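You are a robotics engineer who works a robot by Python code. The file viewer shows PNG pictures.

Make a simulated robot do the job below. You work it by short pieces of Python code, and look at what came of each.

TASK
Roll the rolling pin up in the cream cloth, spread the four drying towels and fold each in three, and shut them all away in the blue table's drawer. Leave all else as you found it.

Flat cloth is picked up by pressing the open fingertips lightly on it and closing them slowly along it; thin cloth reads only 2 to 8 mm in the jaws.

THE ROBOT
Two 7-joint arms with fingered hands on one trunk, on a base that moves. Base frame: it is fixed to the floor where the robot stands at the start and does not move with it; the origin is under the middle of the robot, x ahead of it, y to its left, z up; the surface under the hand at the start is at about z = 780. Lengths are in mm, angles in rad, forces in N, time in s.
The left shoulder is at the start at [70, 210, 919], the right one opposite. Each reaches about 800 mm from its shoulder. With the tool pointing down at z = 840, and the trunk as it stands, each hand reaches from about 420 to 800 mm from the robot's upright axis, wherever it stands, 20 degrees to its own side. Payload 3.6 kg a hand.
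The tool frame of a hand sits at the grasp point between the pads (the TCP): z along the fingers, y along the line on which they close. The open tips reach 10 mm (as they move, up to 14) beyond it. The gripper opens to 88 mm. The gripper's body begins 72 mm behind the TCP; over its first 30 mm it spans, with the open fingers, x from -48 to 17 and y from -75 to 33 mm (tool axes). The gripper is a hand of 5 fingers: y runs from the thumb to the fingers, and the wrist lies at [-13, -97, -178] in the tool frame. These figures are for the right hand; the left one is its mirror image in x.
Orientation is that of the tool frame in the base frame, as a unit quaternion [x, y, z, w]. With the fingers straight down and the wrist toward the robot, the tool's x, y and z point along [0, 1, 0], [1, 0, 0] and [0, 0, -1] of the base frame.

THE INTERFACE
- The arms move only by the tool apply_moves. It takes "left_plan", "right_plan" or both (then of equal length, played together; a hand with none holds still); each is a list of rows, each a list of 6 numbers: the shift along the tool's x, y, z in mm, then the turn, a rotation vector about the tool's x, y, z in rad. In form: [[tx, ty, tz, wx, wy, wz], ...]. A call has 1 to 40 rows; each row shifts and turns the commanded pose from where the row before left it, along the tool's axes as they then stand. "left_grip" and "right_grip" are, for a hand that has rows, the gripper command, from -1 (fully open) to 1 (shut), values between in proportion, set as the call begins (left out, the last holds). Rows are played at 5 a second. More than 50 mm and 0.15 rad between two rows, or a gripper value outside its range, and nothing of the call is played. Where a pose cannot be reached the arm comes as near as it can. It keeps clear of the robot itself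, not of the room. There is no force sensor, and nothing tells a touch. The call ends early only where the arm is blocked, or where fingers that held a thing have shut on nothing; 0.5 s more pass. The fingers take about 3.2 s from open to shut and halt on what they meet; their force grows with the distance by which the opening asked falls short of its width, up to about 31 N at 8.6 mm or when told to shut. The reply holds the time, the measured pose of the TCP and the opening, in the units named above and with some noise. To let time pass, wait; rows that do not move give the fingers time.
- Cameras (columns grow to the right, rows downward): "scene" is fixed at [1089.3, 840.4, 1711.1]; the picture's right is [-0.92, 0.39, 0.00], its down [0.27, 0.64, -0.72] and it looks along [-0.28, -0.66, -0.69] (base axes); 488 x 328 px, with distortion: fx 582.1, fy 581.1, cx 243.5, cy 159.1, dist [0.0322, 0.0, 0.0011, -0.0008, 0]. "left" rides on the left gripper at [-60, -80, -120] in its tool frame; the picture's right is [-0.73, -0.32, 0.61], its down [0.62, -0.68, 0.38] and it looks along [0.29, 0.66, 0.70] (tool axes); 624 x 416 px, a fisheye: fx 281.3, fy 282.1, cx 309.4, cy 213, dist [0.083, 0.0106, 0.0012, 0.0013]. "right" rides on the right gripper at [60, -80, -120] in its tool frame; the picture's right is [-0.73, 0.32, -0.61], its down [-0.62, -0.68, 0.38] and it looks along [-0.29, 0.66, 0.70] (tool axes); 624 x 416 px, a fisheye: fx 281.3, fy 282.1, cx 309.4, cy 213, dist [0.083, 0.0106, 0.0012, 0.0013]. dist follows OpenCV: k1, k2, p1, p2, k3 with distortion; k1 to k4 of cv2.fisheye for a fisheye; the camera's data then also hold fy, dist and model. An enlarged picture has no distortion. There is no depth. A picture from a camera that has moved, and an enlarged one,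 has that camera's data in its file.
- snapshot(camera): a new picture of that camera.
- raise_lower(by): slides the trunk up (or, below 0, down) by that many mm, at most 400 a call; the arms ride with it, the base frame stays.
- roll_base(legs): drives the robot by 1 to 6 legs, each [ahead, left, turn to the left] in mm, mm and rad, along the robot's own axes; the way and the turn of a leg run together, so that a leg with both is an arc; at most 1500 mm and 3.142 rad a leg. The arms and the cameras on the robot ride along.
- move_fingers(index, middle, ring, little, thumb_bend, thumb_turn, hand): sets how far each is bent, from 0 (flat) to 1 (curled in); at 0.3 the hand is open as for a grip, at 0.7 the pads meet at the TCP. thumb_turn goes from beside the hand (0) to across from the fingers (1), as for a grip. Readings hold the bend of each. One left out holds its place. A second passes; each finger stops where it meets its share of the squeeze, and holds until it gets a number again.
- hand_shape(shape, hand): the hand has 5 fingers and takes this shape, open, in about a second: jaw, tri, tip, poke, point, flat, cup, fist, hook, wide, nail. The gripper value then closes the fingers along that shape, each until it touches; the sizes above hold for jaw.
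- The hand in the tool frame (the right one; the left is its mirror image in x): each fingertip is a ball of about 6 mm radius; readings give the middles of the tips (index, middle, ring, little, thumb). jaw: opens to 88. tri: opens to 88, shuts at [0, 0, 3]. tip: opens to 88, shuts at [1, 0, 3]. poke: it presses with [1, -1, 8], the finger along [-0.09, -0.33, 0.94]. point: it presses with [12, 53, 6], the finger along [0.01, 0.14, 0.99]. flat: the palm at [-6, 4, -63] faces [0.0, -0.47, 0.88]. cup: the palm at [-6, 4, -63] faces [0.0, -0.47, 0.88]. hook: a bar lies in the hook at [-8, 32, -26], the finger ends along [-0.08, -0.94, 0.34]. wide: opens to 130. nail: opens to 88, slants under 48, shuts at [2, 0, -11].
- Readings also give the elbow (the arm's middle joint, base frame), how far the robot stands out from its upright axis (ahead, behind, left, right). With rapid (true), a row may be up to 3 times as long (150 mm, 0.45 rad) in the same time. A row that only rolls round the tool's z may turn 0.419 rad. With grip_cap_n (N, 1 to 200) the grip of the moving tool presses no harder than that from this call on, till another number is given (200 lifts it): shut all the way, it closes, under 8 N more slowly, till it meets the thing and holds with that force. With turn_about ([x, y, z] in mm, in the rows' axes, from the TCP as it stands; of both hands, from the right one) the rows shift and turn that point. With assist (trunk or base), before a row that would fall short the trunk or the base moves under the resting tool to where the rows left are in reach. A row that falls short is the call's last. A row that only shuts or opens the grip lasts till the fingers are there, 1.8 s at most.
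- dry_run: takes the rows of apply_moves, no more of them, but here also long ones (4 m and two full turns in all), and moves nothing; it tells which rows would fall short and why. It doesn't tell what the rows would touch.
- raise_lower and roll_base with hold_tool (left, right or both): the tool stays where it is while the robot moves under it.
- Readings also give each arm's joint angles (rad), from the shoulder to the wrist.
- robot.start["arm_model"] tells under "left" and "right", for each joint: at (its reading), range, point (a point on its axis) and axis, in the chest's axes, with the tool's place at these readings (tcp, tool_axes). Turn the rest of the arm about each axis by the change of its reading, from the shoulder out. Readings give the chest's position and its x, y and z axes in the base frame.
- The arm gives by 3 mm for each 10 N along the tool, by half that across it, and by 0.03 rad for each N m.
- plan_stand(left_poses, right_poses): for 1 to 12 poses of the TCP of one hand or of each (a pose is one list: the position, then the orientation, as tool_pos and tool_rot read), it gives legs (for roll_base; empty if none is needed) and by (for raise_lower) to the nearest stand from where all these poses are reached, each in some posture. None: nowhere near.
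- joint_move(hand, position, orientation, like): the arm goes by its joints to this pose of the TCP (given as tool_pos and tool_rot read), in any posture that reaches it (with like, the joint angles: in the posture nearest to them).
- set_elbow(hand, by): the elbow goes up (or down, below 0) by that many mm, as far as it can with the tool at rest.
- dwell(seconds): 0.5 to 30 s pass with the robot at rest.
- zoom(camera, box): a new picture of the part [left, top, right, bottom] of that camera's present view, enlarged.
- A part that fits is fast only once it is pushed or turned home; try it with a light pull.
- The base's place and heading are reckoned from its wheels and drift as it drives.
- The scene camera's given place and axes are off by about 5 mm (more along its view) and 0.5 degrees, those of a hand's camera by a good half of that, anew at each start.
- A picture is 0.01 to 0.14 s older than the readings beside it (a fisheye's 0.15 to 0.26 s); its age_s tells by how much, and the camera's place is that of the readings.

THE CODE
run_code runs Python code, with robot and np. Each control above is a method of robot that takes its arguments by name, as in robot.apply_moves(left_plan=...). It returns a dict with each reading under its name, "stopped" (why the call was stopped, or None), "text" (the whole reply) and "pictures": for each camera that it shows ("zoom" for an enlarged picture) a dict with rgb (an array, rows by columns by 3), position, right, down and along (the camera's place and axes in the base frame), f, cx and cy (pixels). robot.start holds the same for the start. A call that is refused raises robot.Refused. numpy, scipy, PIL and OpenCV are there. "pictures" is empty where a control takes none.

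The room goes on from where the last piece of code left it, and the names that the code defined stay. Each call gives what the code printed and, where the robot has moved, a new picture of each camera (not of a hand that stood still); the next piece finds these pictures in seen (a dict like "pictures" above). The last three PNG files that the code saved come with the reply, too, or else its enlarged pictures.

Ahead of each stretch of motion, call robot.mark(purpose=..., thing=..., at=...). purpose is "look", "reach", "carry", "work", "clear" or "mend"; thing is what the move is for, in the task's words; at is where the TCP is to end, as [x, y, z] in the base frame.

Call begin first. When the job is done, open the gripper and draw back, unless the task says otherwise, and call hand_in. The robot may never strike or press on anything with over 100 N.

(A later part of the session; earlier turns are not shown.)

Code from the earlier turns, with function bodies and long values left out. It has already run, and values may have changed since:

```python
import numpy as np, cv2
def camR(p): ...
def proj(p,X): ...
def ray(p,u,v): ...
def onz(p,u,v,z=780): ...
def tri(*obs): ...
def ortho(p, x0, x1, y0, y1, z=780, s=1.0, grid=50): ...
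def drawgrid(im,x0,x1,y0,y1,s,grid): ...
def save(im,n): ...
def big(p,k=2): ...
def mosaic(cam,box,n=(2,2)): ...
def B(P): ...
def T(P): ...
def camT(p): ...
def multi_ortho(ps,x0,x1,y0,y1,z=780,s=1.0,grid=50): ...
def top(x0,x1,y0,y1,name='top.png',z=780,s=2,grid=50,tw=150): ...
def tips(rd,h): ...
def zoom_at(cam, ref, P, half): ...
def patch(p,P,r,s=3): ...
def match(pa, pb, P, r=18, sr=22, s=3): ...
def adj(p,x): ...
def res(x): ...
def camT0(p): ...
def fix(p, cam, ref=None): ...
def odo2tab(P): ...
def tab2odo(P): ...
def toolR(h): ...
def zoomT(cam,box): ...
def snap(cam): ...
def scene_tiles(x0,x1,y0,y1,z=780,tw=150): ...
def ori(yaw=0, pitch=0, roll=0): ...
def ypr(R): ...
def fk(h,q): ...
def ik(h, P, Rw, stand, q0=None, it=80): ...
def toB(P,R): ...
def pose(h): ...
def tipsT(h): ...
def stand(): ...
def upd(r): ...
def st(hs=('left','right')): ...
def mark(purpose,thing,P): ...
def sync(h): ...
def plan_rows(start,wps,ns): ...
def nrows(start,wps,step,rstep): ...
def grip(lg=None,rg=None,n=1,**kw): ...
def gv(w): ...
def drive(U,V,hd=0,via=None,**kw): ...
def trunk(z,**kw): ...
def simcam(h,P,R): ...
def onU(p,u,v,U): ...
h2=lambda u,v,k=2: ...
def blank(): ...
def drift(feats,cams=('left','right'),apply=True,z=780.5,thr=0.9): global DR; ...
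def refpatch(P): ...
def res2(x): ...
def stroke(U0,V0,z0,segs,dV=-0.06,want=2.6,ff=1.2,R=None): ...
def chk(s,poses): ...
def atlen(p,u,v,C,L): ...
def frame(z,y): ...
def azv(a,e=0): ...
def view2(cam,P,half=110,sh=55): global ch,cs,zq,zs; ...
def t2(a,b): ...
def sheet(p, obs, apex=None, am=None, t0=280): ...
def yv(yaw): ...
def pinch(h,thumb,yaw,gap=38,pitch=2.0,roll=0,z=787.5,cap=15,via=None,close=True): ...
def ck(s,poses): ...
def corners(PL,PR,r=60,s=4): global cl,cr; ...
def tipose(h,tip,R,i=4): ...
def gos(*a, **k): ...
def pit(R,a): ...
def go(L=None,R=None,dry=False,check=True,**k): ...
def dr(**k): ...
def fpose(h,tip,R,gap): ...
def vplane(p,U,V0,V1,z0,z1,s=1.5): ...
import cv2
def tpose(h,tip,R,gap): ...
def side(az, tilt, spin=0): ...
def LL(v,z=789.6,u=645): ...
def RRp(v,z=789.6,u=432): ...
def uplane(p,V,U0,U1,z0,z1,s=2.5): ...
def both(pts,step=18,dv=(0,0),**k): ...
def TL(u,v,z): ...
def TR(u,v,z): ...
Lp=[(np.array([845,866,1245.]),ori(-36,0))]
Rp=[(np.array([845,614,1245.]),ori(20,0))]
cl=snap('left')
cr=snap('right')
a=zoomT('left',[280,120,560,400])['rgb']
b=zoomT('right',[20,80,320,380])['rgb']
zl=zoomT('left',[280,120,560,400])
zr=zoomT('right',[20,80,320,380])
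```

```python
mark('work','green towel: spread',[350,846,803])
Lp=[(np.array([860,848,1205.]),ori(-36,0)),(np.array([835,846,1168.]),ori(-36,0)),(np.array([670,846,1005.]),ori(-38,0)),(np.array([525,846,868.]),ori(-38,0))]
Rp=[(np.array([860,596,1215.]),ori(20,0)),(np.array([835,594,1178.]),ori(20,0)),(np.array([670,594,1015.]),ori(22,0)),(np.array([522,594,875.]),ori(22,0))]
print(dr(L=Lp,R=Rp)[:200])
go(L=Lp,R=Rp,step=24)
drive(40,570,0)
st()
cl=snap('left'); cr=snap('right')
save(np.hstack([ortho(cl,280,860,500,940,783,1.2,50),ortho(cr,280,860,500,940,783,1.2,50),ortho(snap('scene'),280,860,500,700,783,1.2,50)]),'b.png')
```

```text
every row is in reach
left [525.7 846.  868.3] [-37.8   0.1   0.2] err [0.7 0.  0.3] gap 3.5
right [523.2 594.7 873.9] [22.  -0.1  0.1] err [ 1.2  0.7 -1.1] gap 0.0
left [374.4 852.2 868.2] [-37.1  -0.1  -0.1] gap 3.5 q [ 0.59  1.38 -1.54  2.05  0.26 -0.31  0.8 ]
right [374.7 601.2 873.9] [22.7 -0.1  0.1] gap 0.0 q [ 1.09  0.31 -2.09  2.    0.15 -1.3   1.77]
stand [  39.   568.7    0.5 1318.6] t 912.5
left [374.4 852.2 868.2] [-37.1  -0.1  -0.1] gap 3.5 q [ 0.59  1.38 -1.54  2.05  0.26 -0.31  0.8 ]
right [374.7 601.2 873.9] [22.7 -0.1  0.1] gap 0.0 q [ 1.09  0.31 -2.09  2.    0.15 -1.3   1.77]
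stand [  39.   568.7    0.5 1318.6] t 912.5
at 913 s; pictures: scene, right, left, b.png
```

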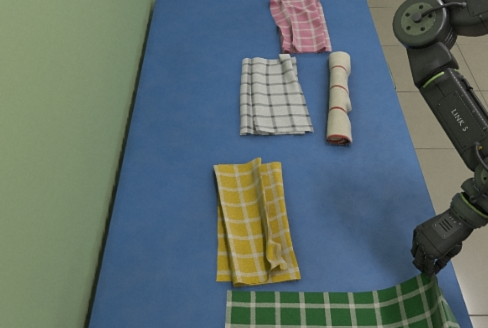

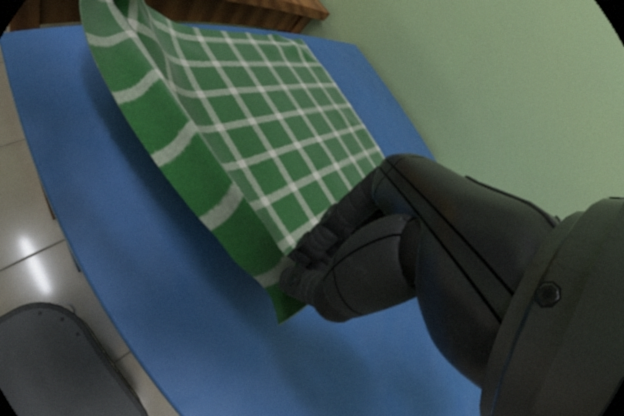

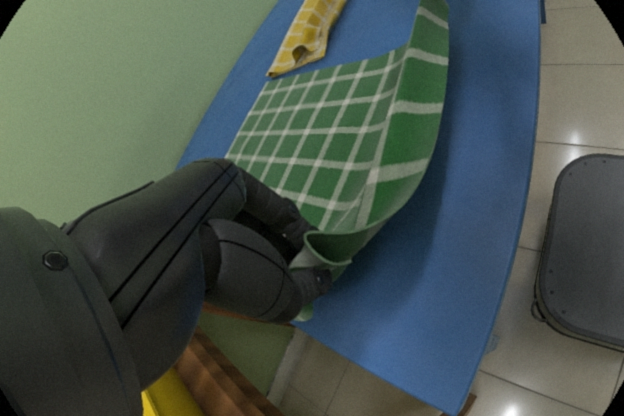

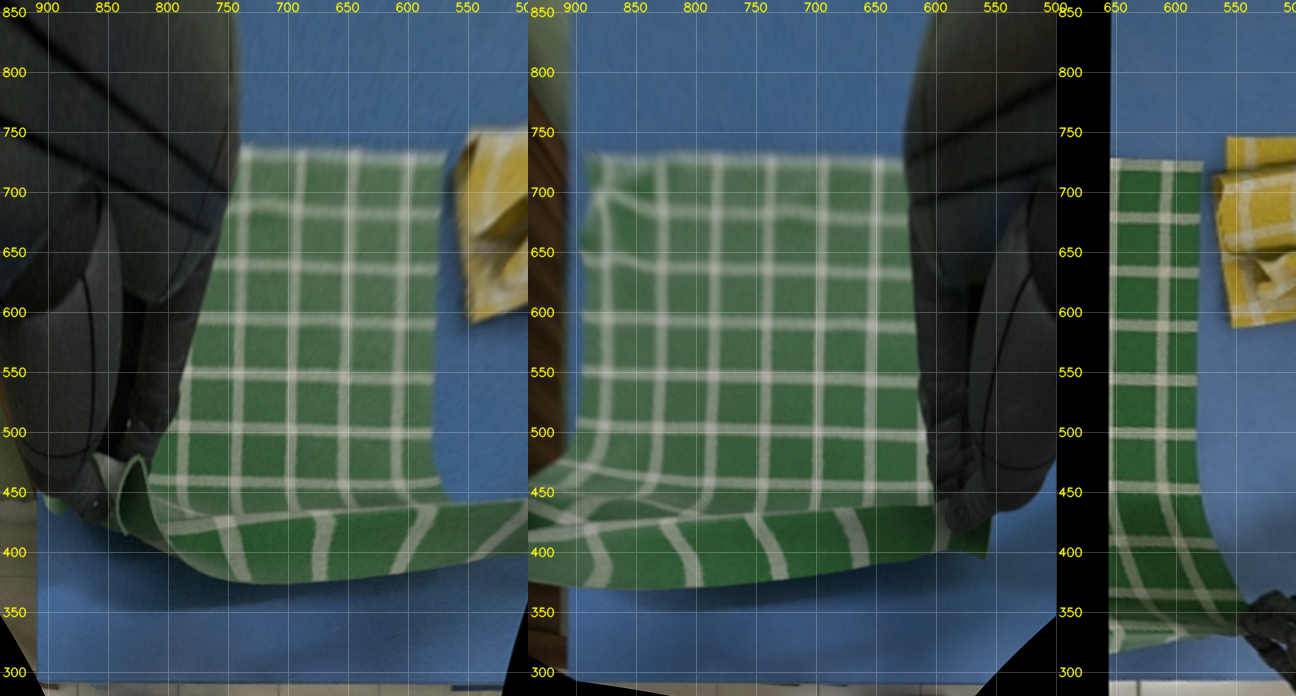

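```python
RL=ori(-36,0); RR=ori(20,0)
Lp=[(np.array([354,852,835.]),RL),(np.array([345,852,815.]),RL),(np.array([345,852,800.]),RL)]
Rp=[(np.array([352,602,838.]),RR),(np.array([342,602,816.]),RR),(np.array([342,602,800.]),RR)]
print(dr(L=Lp,R=Rp)[:200])
go(L=Lp,R=Rp,step=16)
mark('clear','green towel',[345,852,850])
grip(lg=gv(44),rg=gv(44),n=1)
a=zoomT('left',[250,180,450,380])['rgb']; b=zoomT('right',[174,180,374,380])['rgb']
save(np.hstack([a,b]),'a.png')
```

```text
every row is in reach
left [344.9 852.7 800.2] [-36.3   0.   -0.4] err [-0.1  0.7  0.2] gap 3.5
right [342.3 602.5 799.8] [19.9  0.2 -0.2] err [ 0.3  0.5 -0.2] gap 0.0
gaps 43.2 42.6
at 916 s; pictures: scene, right, left, a.png
```

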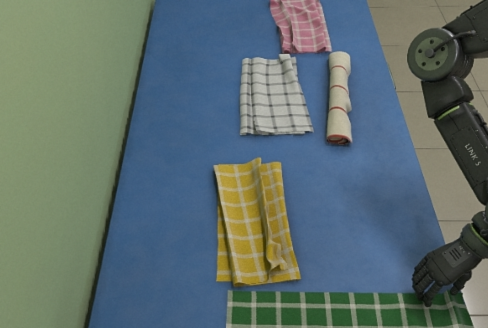

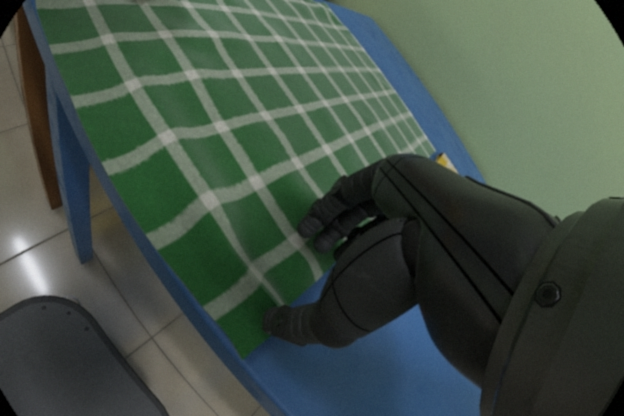

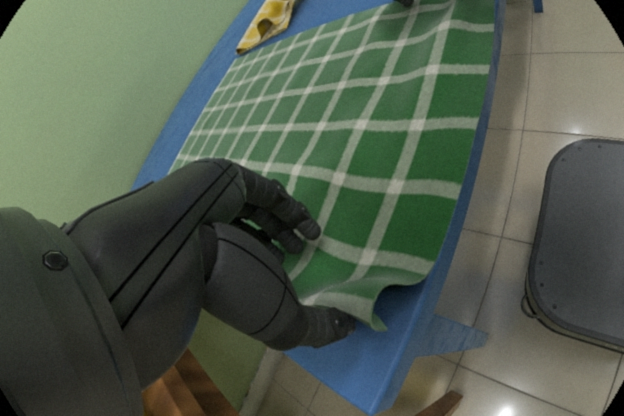

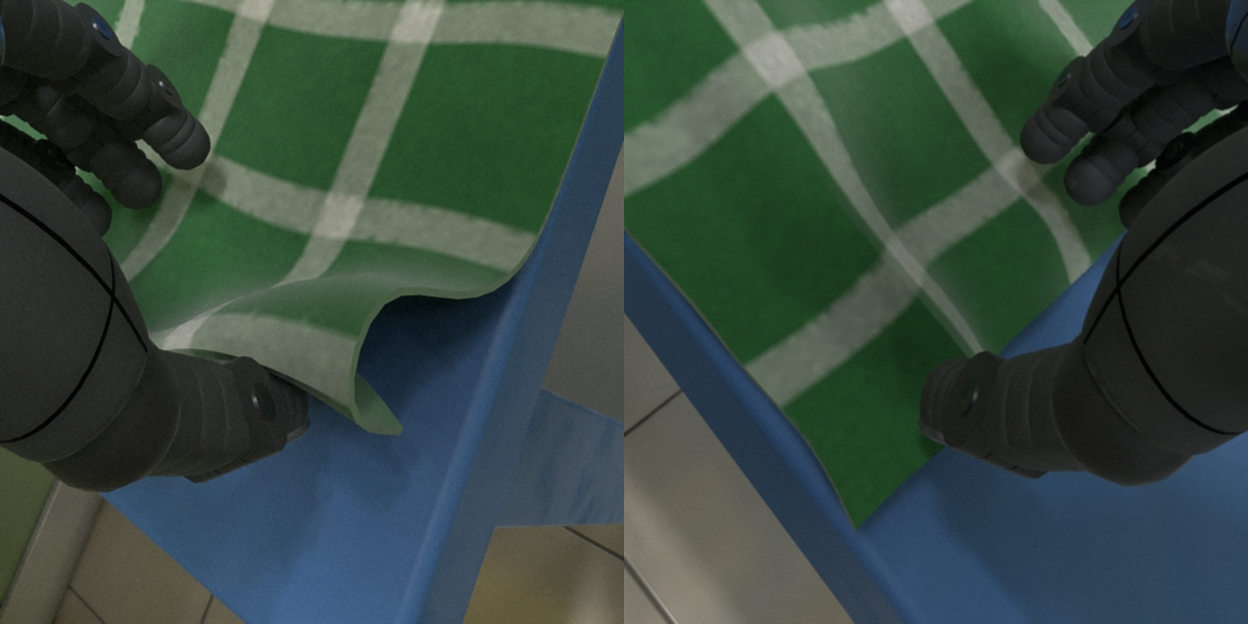

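```python
go(L=[(np.array([340,856,815.]),RL),(np.array([335,856,842.]),ori(-20,1))],R=[(np.array([340,603,815.]),RR),(np.array([332,606,842.]),ori(18,1))],step=16)
corners([330,855],[330,615],r=60,s=5)
save(np.hstack([ortho(cl,270,800,520,940,783,1.3,50),ortho(cr,270,800,520,940,783,1.3,50)]),'b.png')
a=zoomT('left',[270,200,470,400])['rgb']; b=zoomT('right',[30,0,200,120])['rgb']
save(np.hstack([a,b]),'a.png')
```

```text
left [335.3 856.1 842.2] [-19.9   1.   -0. ] err [0.3 0.1 0.2] gap 43.5
right [332.1 606.1 842. ] [18.   0.9 -0. ] err [ 0.1  0.1 -0. ] gap 43.0
at 918 s; pictures: scene, right, left, e.png, b.png, a.png
```

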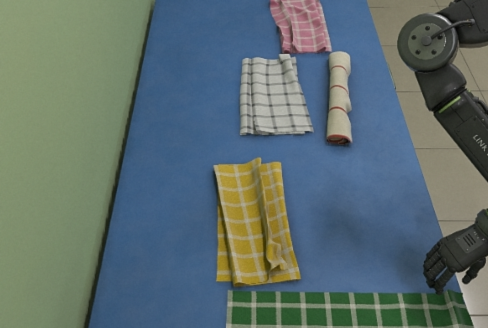

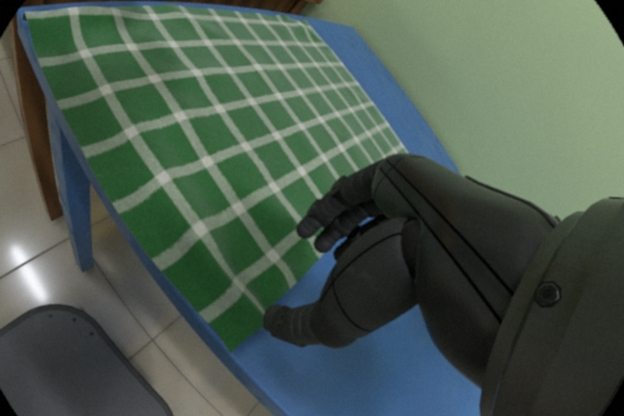

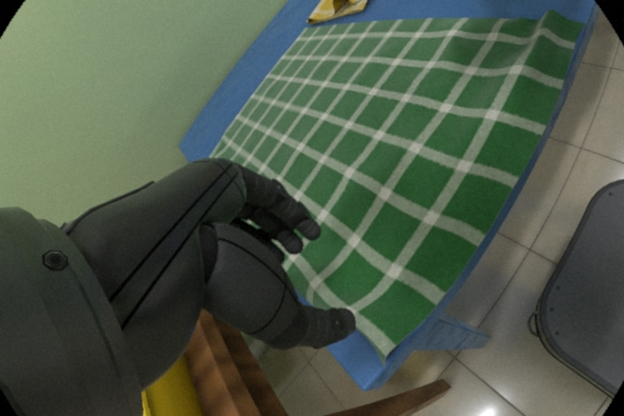

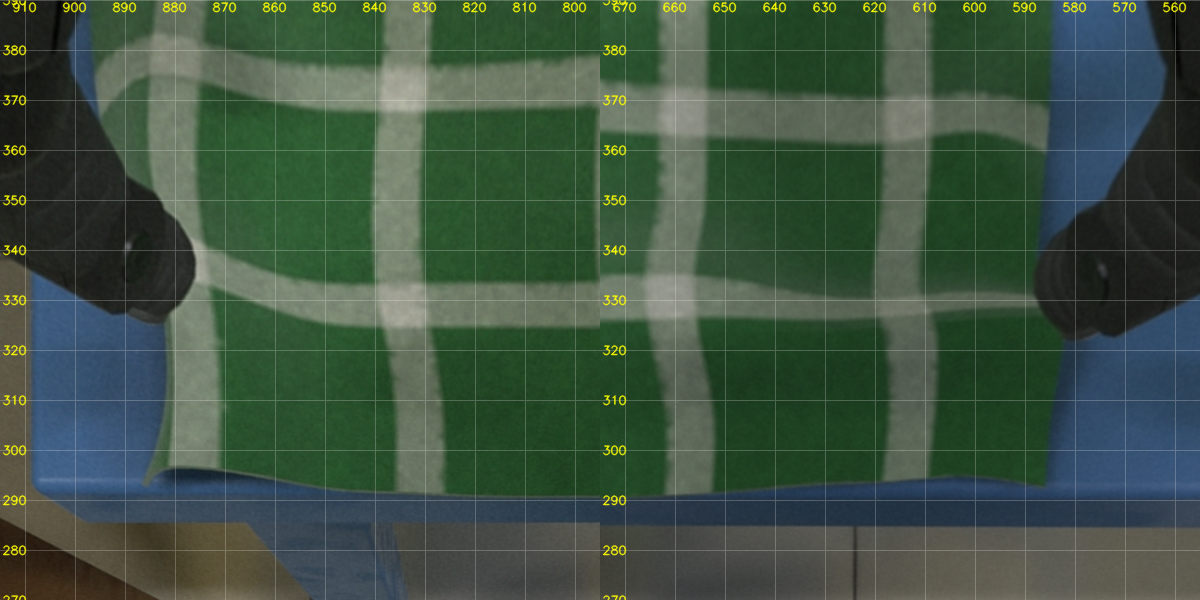

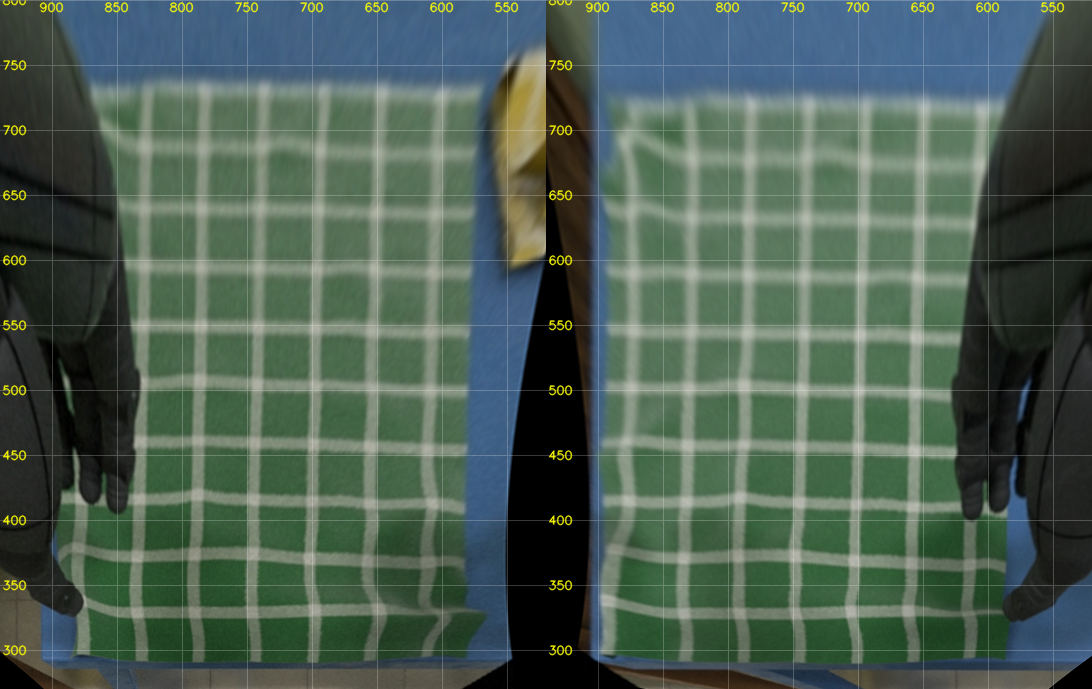

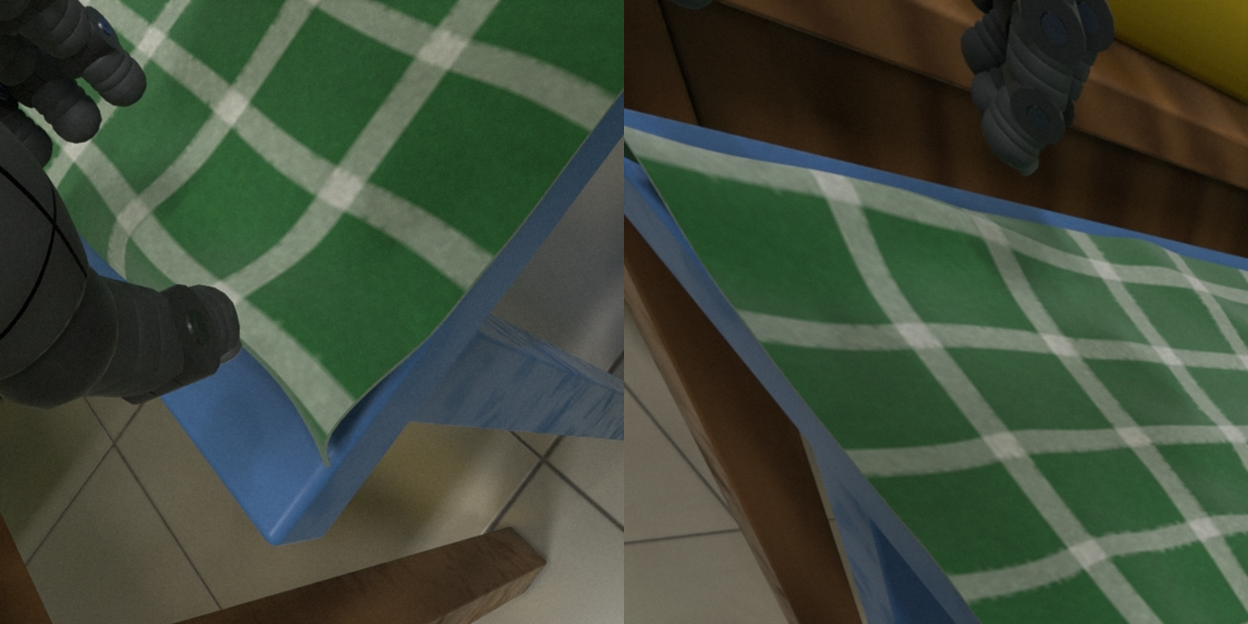

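```python
mark('reach','green towel: near corners',[333,858,788])
PL,RL=pinch('left',(305,860),-10,gap=45,pitch=2,z=788); PR,RR=pinch('right',(305,607),16,gap=45,pitch=2,z=788)
gos(L=[(PL+[0,0,15],RL),(PL,RL)],R=[(PR+[0,0,15],RR),(PR,RR)],lg=gv(45),rg=gv(45),step=16,grip_cap_n=15)
print(tipsT('left'),tipsT('right'))
dl=np.array([*yv(-10)[:2],0]); drr=np.array([*yv(16)[:2],0])
gos(L=[(PL+dl*16,RL)],R=[(PR+drr*16,RR)],lg=gv(14),rg=gv(14),step=2.7,hold=2)
a=zoomT('left',[250,180,430,350])['rgb']; b=zoomT('right',[194,180,374,350])['rgb']
save(np.hstack([a,b]),'a.png'); print(tipsT('left'),tipsT('right'))
```

```text
left [332.6 855.1 790.9] [-10.    1.9   0.1] err [-0.5  0.1  2.9] gap 44.2
right [331.9 615.8 791. ] [16.   1.9  0.1] err [-0.5  0.9  3. ] gap 44.4
[[359.924 845.179 786.935]
 [361.81  860.276 788.551]
 [364.929 872.918 792.016]
 [368.952 885.079 802.316]
 [304.443 860.905 787.948]] [[357.794 628.745 788.975]
 [361.998 615.595 788.758]
 [366.949 601.612 791.857]
 [370.474 589.908 802.041]
 [304.303 607.021 788.317]]
left [349.8 852.4 789.5] [-10.    2.4   0. ] err [1.  0.1 1.5] gap 6.9
right [348.1 620.1 790.1] [16.   2.1 -0. ] err [0.3 0.9 2.1] gap 6.2
[[354.716 846.476 786.035]
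 [358.234 859.768 786.892]
 [356.916 874.72  788.842]
 [361.099 887.583 801.138]
 [342.211 853.341 788.284]] [[351.469 625.88  786.674]
 [357.122 612.001 786.739]
 [354.998 598.386 789.432]
 [361.029 586.077 800.433]
 [339.55  618.188 788.576]]
at 922 s; pictures: scene, right, left, a.png
```

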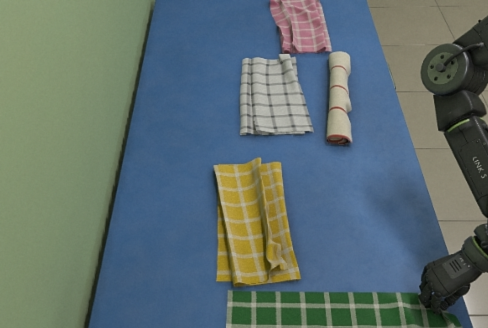

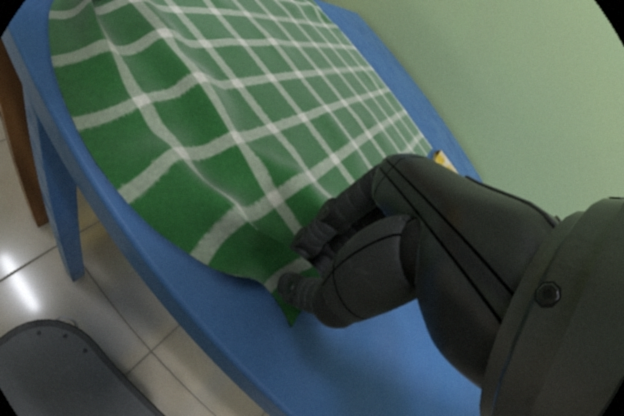

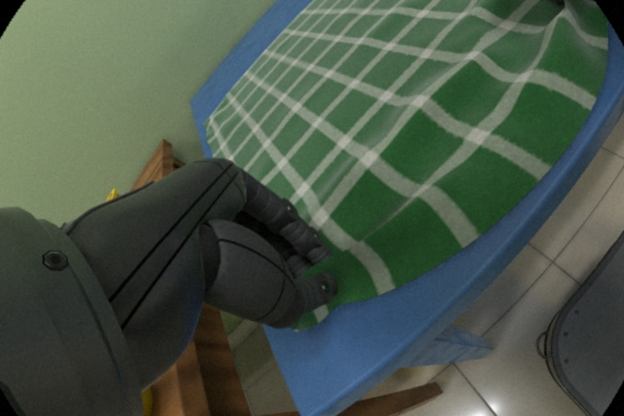

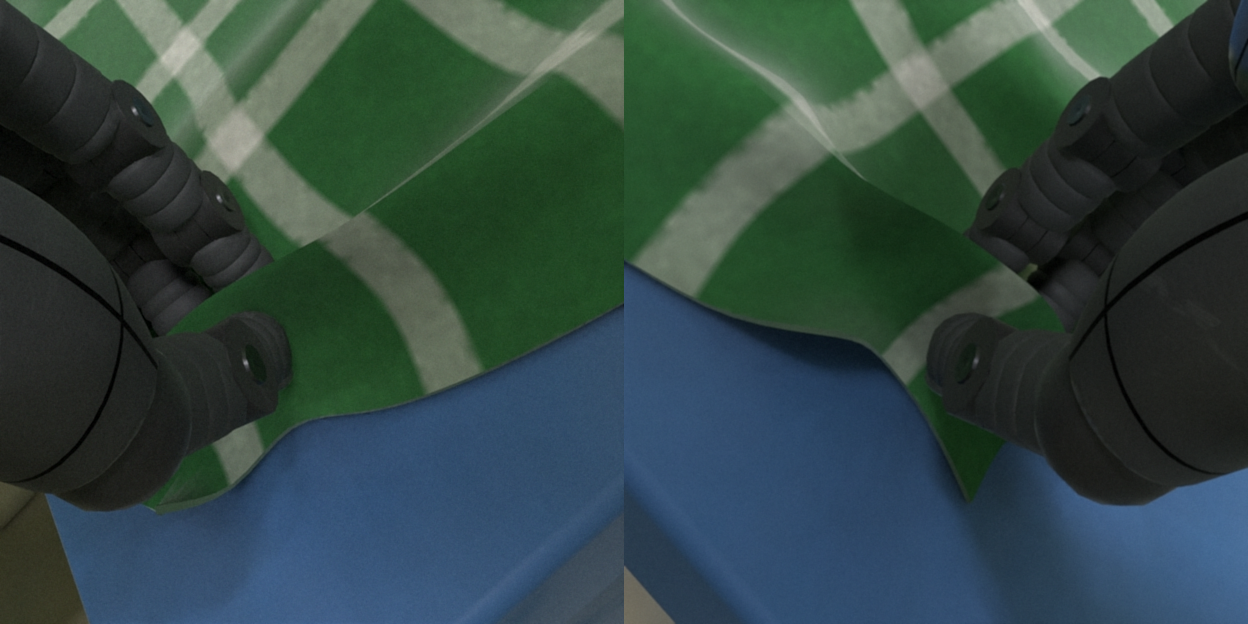

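```python
grip(lg=1,rg=1,n=3,grip_cap_n=13)
mark('work','green towel: fold in three',[594,858,1036])
VL,VR=857,613
RL=ori(-14,3); RR=ori(20,3)
both([(356,806),(388,830)],step=12,dv=(-2,3))
a=zoomT('left',[250,180,430,350])['rgb']; b=zoomT('right',[194,180,374,350])['rgb']
save(np.hstack([a,b]),'a.png')
print(dr(L=[(np.array([594,VL,1036.]),RL)],R=[(np.array([594,VR,1036.]),RR)])[:100])
```

```text
gaps 0.2 4.1
left [388.2 855.4 829.8] [-14.2   2.9  -0. ] err [ 0.2  0.4 -0.2] gap 0.0
right [385.8 616.8 830.4] [19.9  2.9  0.1] err [-0.2  0.8  0.4] gap 0.7
every row is in reach
at 926 s; pictures: scene, right, left, a.png
```

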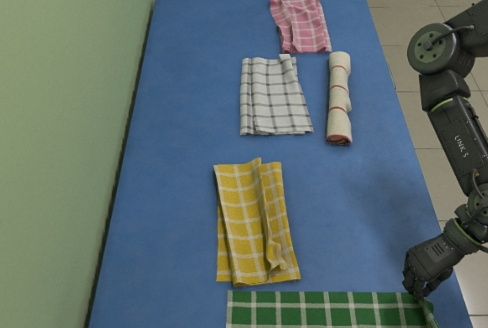

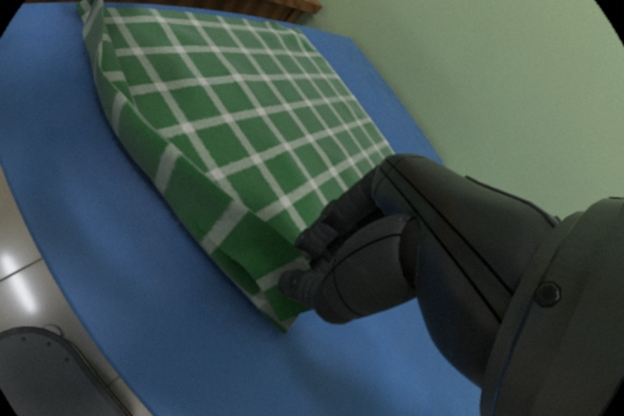

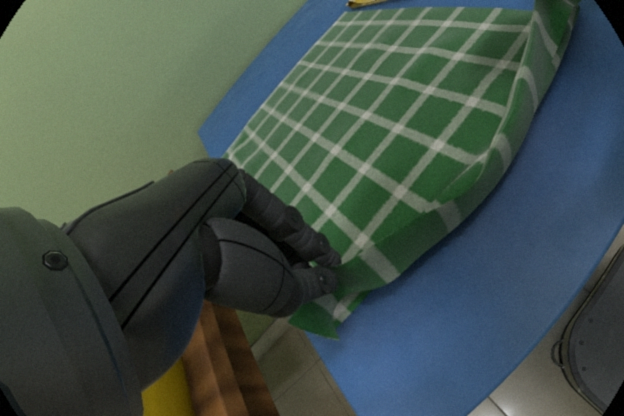

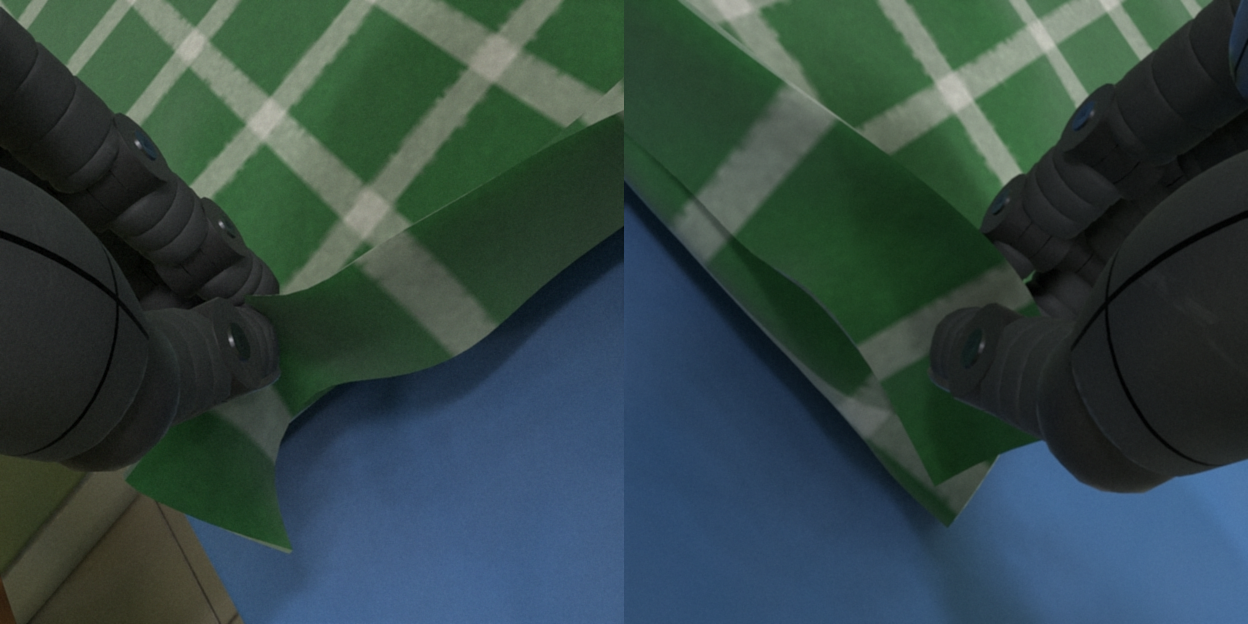

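```python
both([(470,914)],step=16)
a=zoomT('left',[250,180,430,350])['rgb']; b=zoomT('right',[20,0,220,160])['rgb']
save(np.hstack([a,b]),'a.png')
```

```text
left [470.4 857.2 914.2] [-14.2   2.9  -0. ] err [0.4 0.2 0.2] gap 0.0
right [468.  613.6 914.7] [19.9  2.9  0.1] err [0.  0.6 0.7] gap 0.5
at 929 s; pictures: scene, right, left, a.png
```

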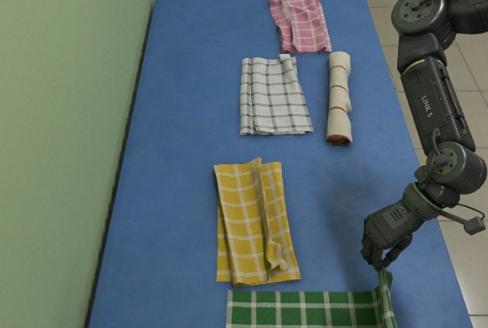

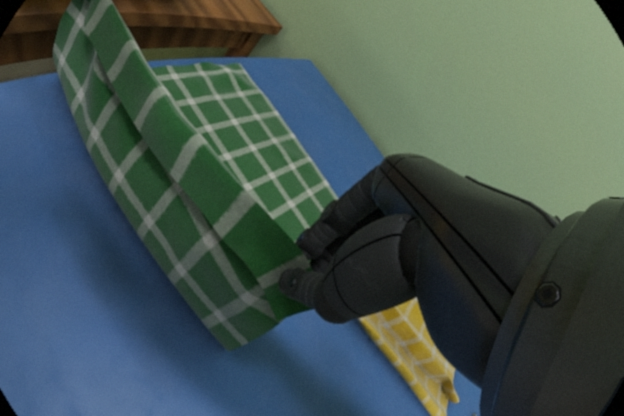

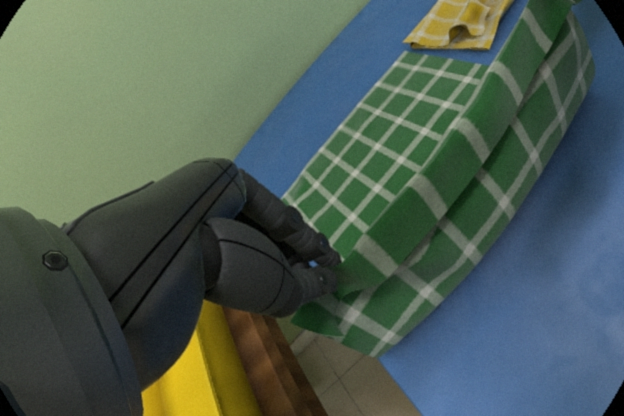

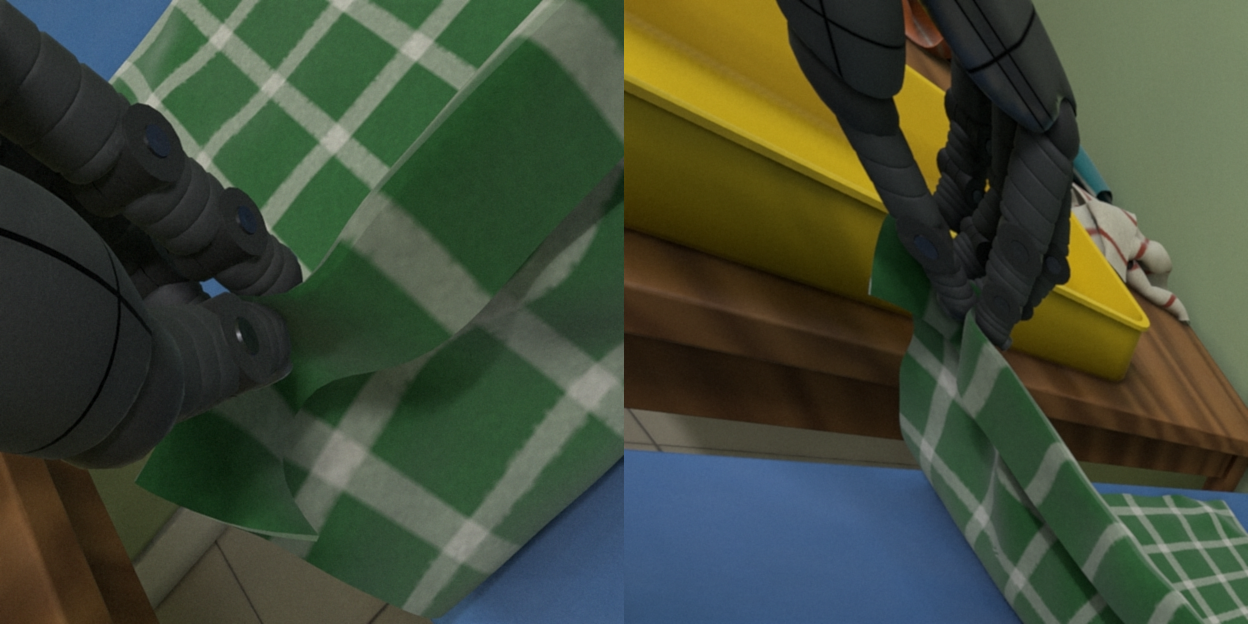

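```python
def two(pts,step=16,**k):
    return go(L=[(np.array([p[0],VL,p[1]],float),RL) for p in pts],R=[(np.array([p[2],VR,p[3]],float),RR) for p in pts],step=step,**k)
two([(530,992,528,974),(596,1056,594,1036)],step=18,hold=2)
cl=snap('left'); cr=snap('right')
save(np.hstack([ortho(cl,480,780,520,940,790,1.3,25),ortho(cr,480,780,520,940,790,1.3,25),ortho(snap('scene'),480,780,520,700,790,1.3,25)]),'b.png')
```

```text
left [ 595.7  857.1 1056.9] [-14.3   3.    0.1] err [-0.3  0.1  0.9] gap 0.0
right [ 593.8  613.6 1036.3] [19.9  2.9  0.1] err [-0.2  0.6  0.3] gap 0.5
at 936 s; pictures: scene, right, left, b.png
```

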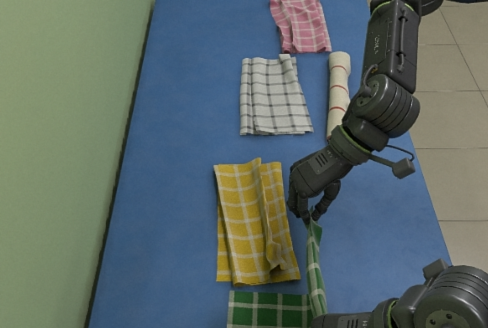

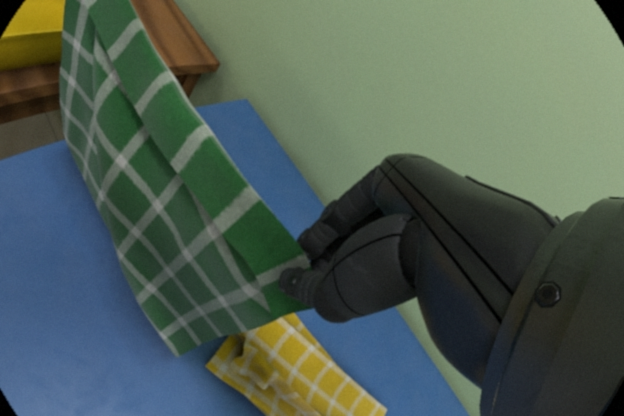

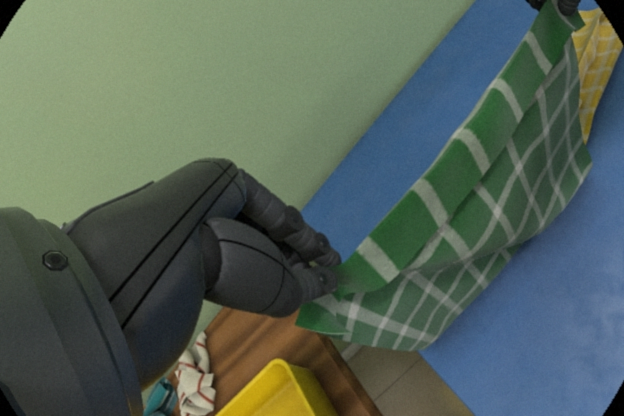

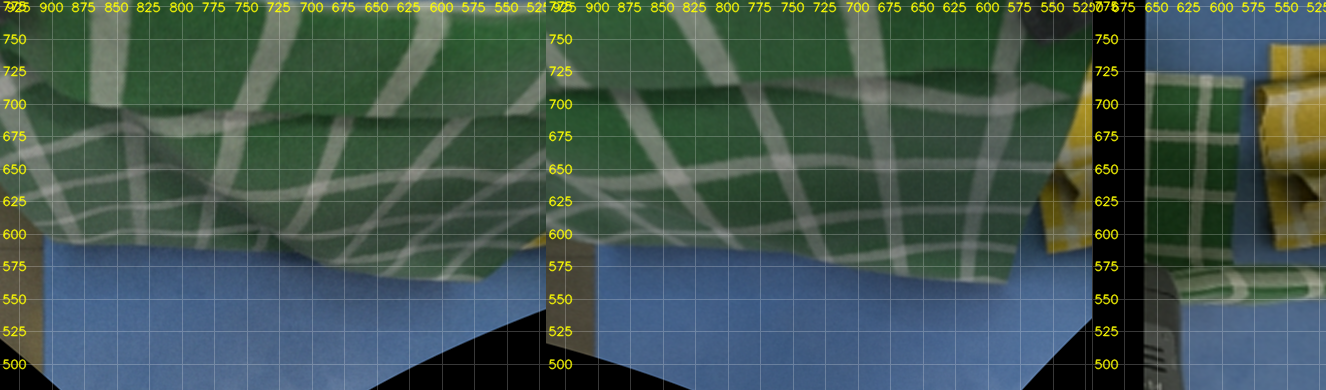

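```python
RL=ori(-14,5); RR=ori(20,5)
two([(600,1050,602,1060),(640,1046,642,1052),(682,1026,684,1032)],step=14)
trunk(1228)
RL=ori(-14,8); RR=ori(20,8)
two([(712,930,714,936),(734,916,736,920),(712,908,713,912),(684,893,684,896)],step=13)
cl=snap('left'); cr=snap('right')
save(np.hstack([ortho(cl,520,780,520,940,786,1.3,25),ortho(cr,520,780,520,940,786,1.3,25),ortho(snap('scene'),520,780,520,700,786,1.3,25)]),'b.png')
```

```text
left [ 682.1  856.4 1026.7] [-13.9   5.   -0.2] err [ 0.1 -0.6  0.7] gap 0.0
right [ 684.2  612.6 1032.7] [20.1  4.9 -0.1] err [ 0.2 -0.4  0.7] gap 0.5
left [683.6 856.6 892.6] [-14.2   8.    0.3] err [-0.4 -0.4 -0.4] gap 0.0
right [683.8 613.  895.9] [20.   8.1  0.1] err [-0.2  0.  -0.1] gap 0.2
at 944 s; pictures: scene, right, left, b.png
```

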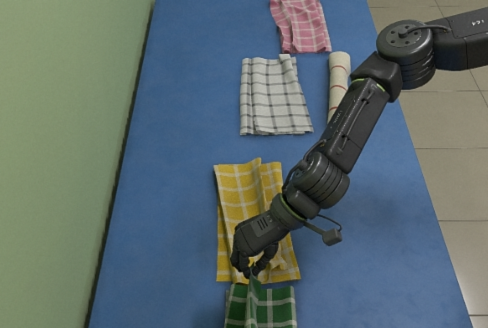

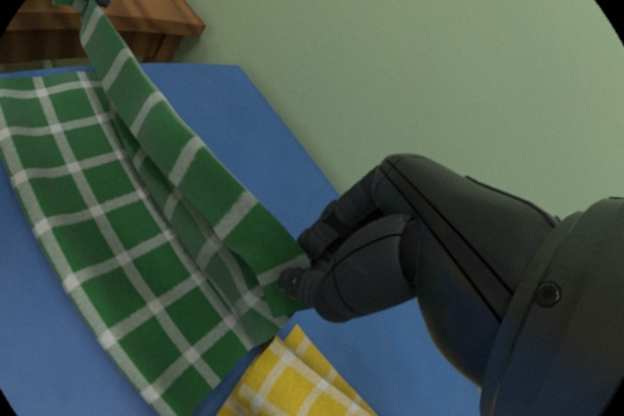

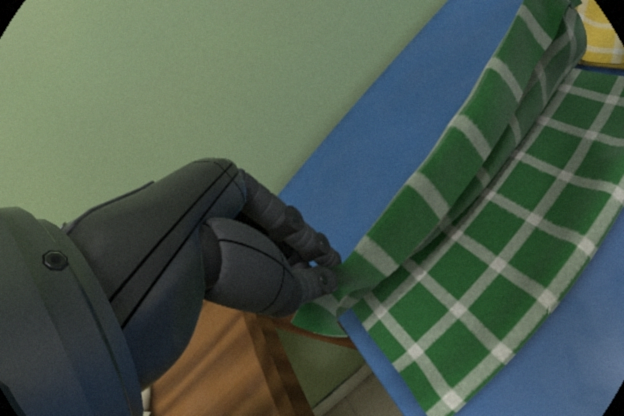

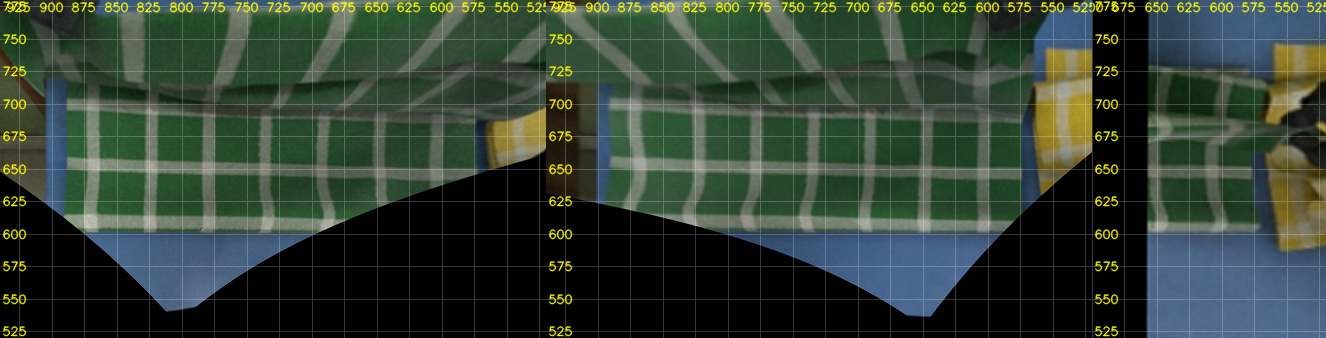

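```python
zs=zoomT('scene',[200,255,310,328]); save(cv2.resize(zs['rgb'],None,fx=2,fy=2,interpolation=cv2.INTER_CUBIC),'a.png')
a=zoomT('left',[300,230,440,370])['rgb']; b=zoomT('right',[180,250,330,400])['rgb']
save(np.hstack([a,b]),'b.png')
save(ortho(zs,580,790,540,660,786,4,10),'c.png')
```

```text
at 944 s; pictures: a.png, b.png, c.png
```

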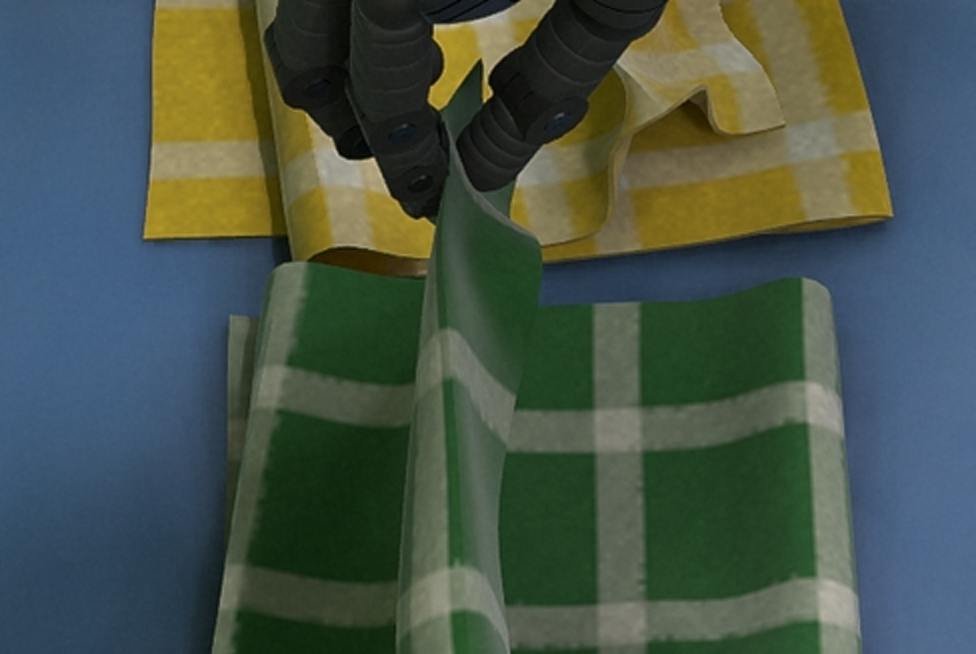

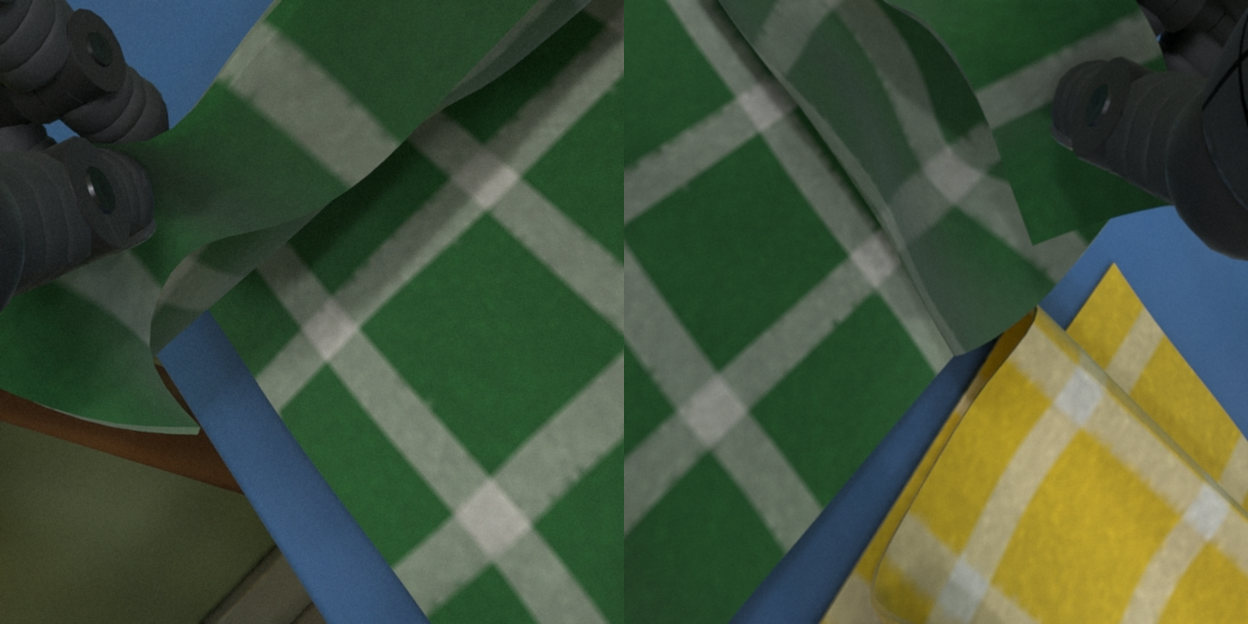

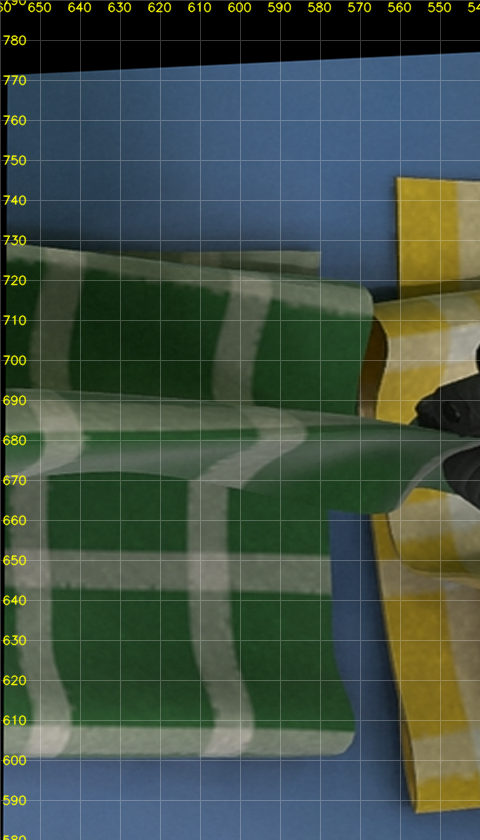

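```python
VR=616
two([(658,872,654,874),(636,843,628,845),(628,820,619,820),(628,803,619,802)],step=13)
mark('clear','green towel',[610,857,850])
two([(626,803,617,802)],lg=gv(34),rg=gv(34),hold=5)
a=zoomT('left',[250,180,450,380])['rgb']; b=zoomT('right',[174,180,374,380])['rgb']
save(np.hstack([a,b]),'a.png')
```

```text
left [627.5 856.9 802.5] [-14.2   8.2   0.2] err [-0.5 -0.1 -0.5] gap 0.0
right [618.5 616.4 801.6] [20.1  8.   0.2] err [-0.5  0.4 -0.4] gap 0.2
left [625.5 857.  801.5] [-14.1   8.2   0.2] err [-0.5 -0.  -1.5] gap 35.2
right [616.4 616.3 800.8] [20.1  8.   0.2] err [-0.6  0.3 -1.2] gap 34.5
at 948 s; pictures: scene, right, left, a.png
```

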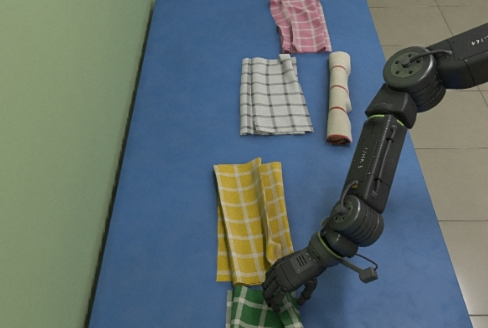

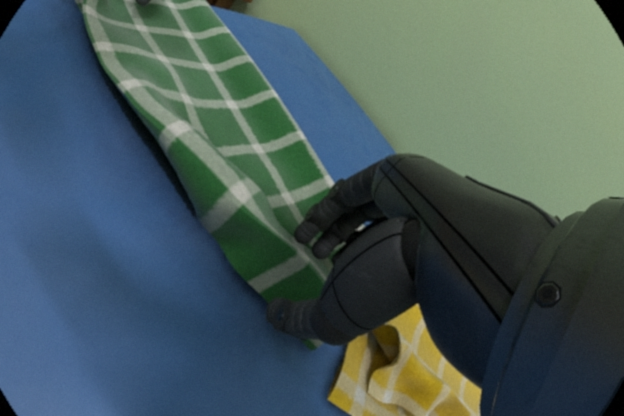

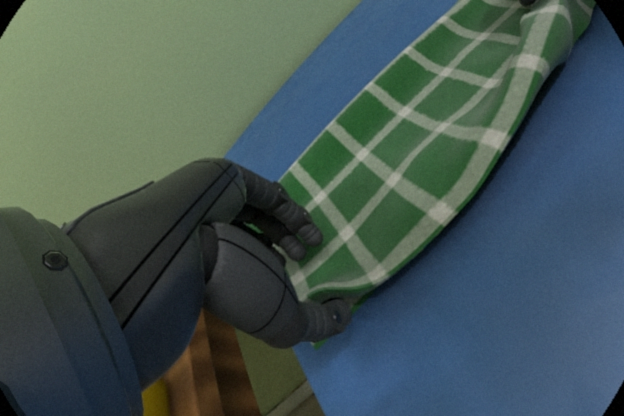

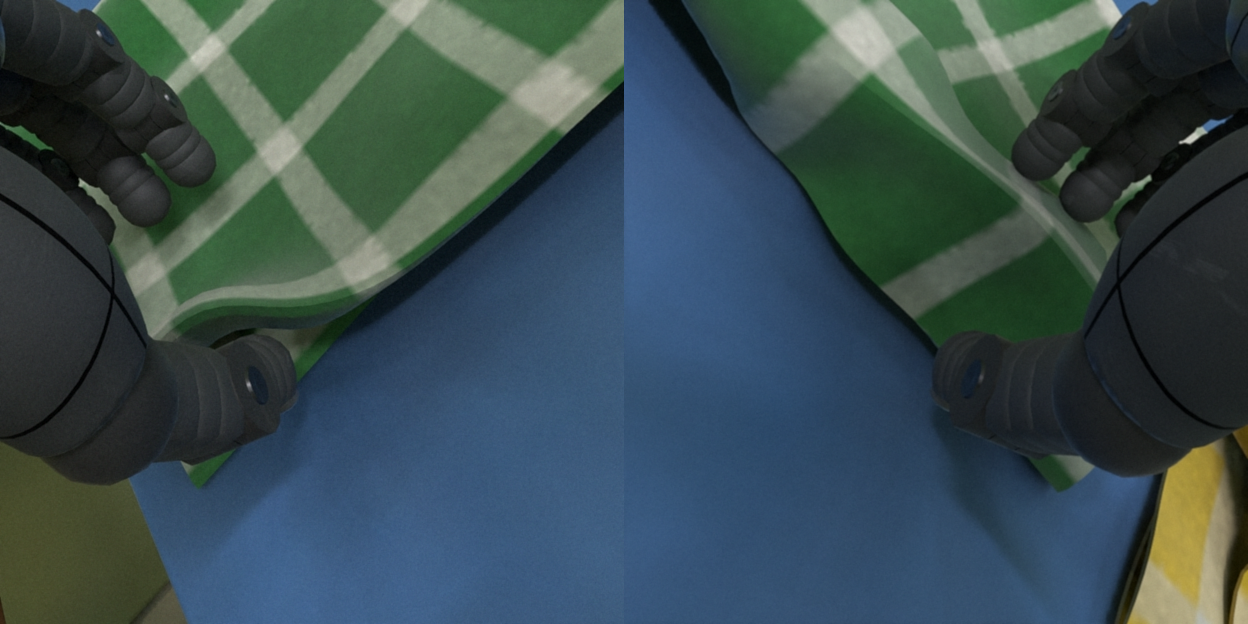

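```python
two([(622,822,613,822),(600,880,595,880)],step=22)
cl=snap('left'); cr=snap('right')
save(np.hstack([ortho(zoomT('left',[280,30,600,350]),540,780,700,930,788,2.4,25),ortho(zoomT('right',[60,30,380,350]),540,780,540,800,788,2.4,25)]),'b.png')
a=zoomT('left',[300,40,600,340])['rgb']; b=zoomT('right',[60,40,360,340])['rgb']
save(np.hstack([a,b]),'a.png')
```

```text
left [599.7 857.4 878.9] [-14.1   8.1   0.3] err [-0.3  0.4 -1.1] gap 35.2
right [593.9 616.4 879. ] [20.   8.2  0. ] err [-1.1  0.4 -1. ] gap 34.5
at 949 s; pictures: scene, right, left, b.png, a.png
```

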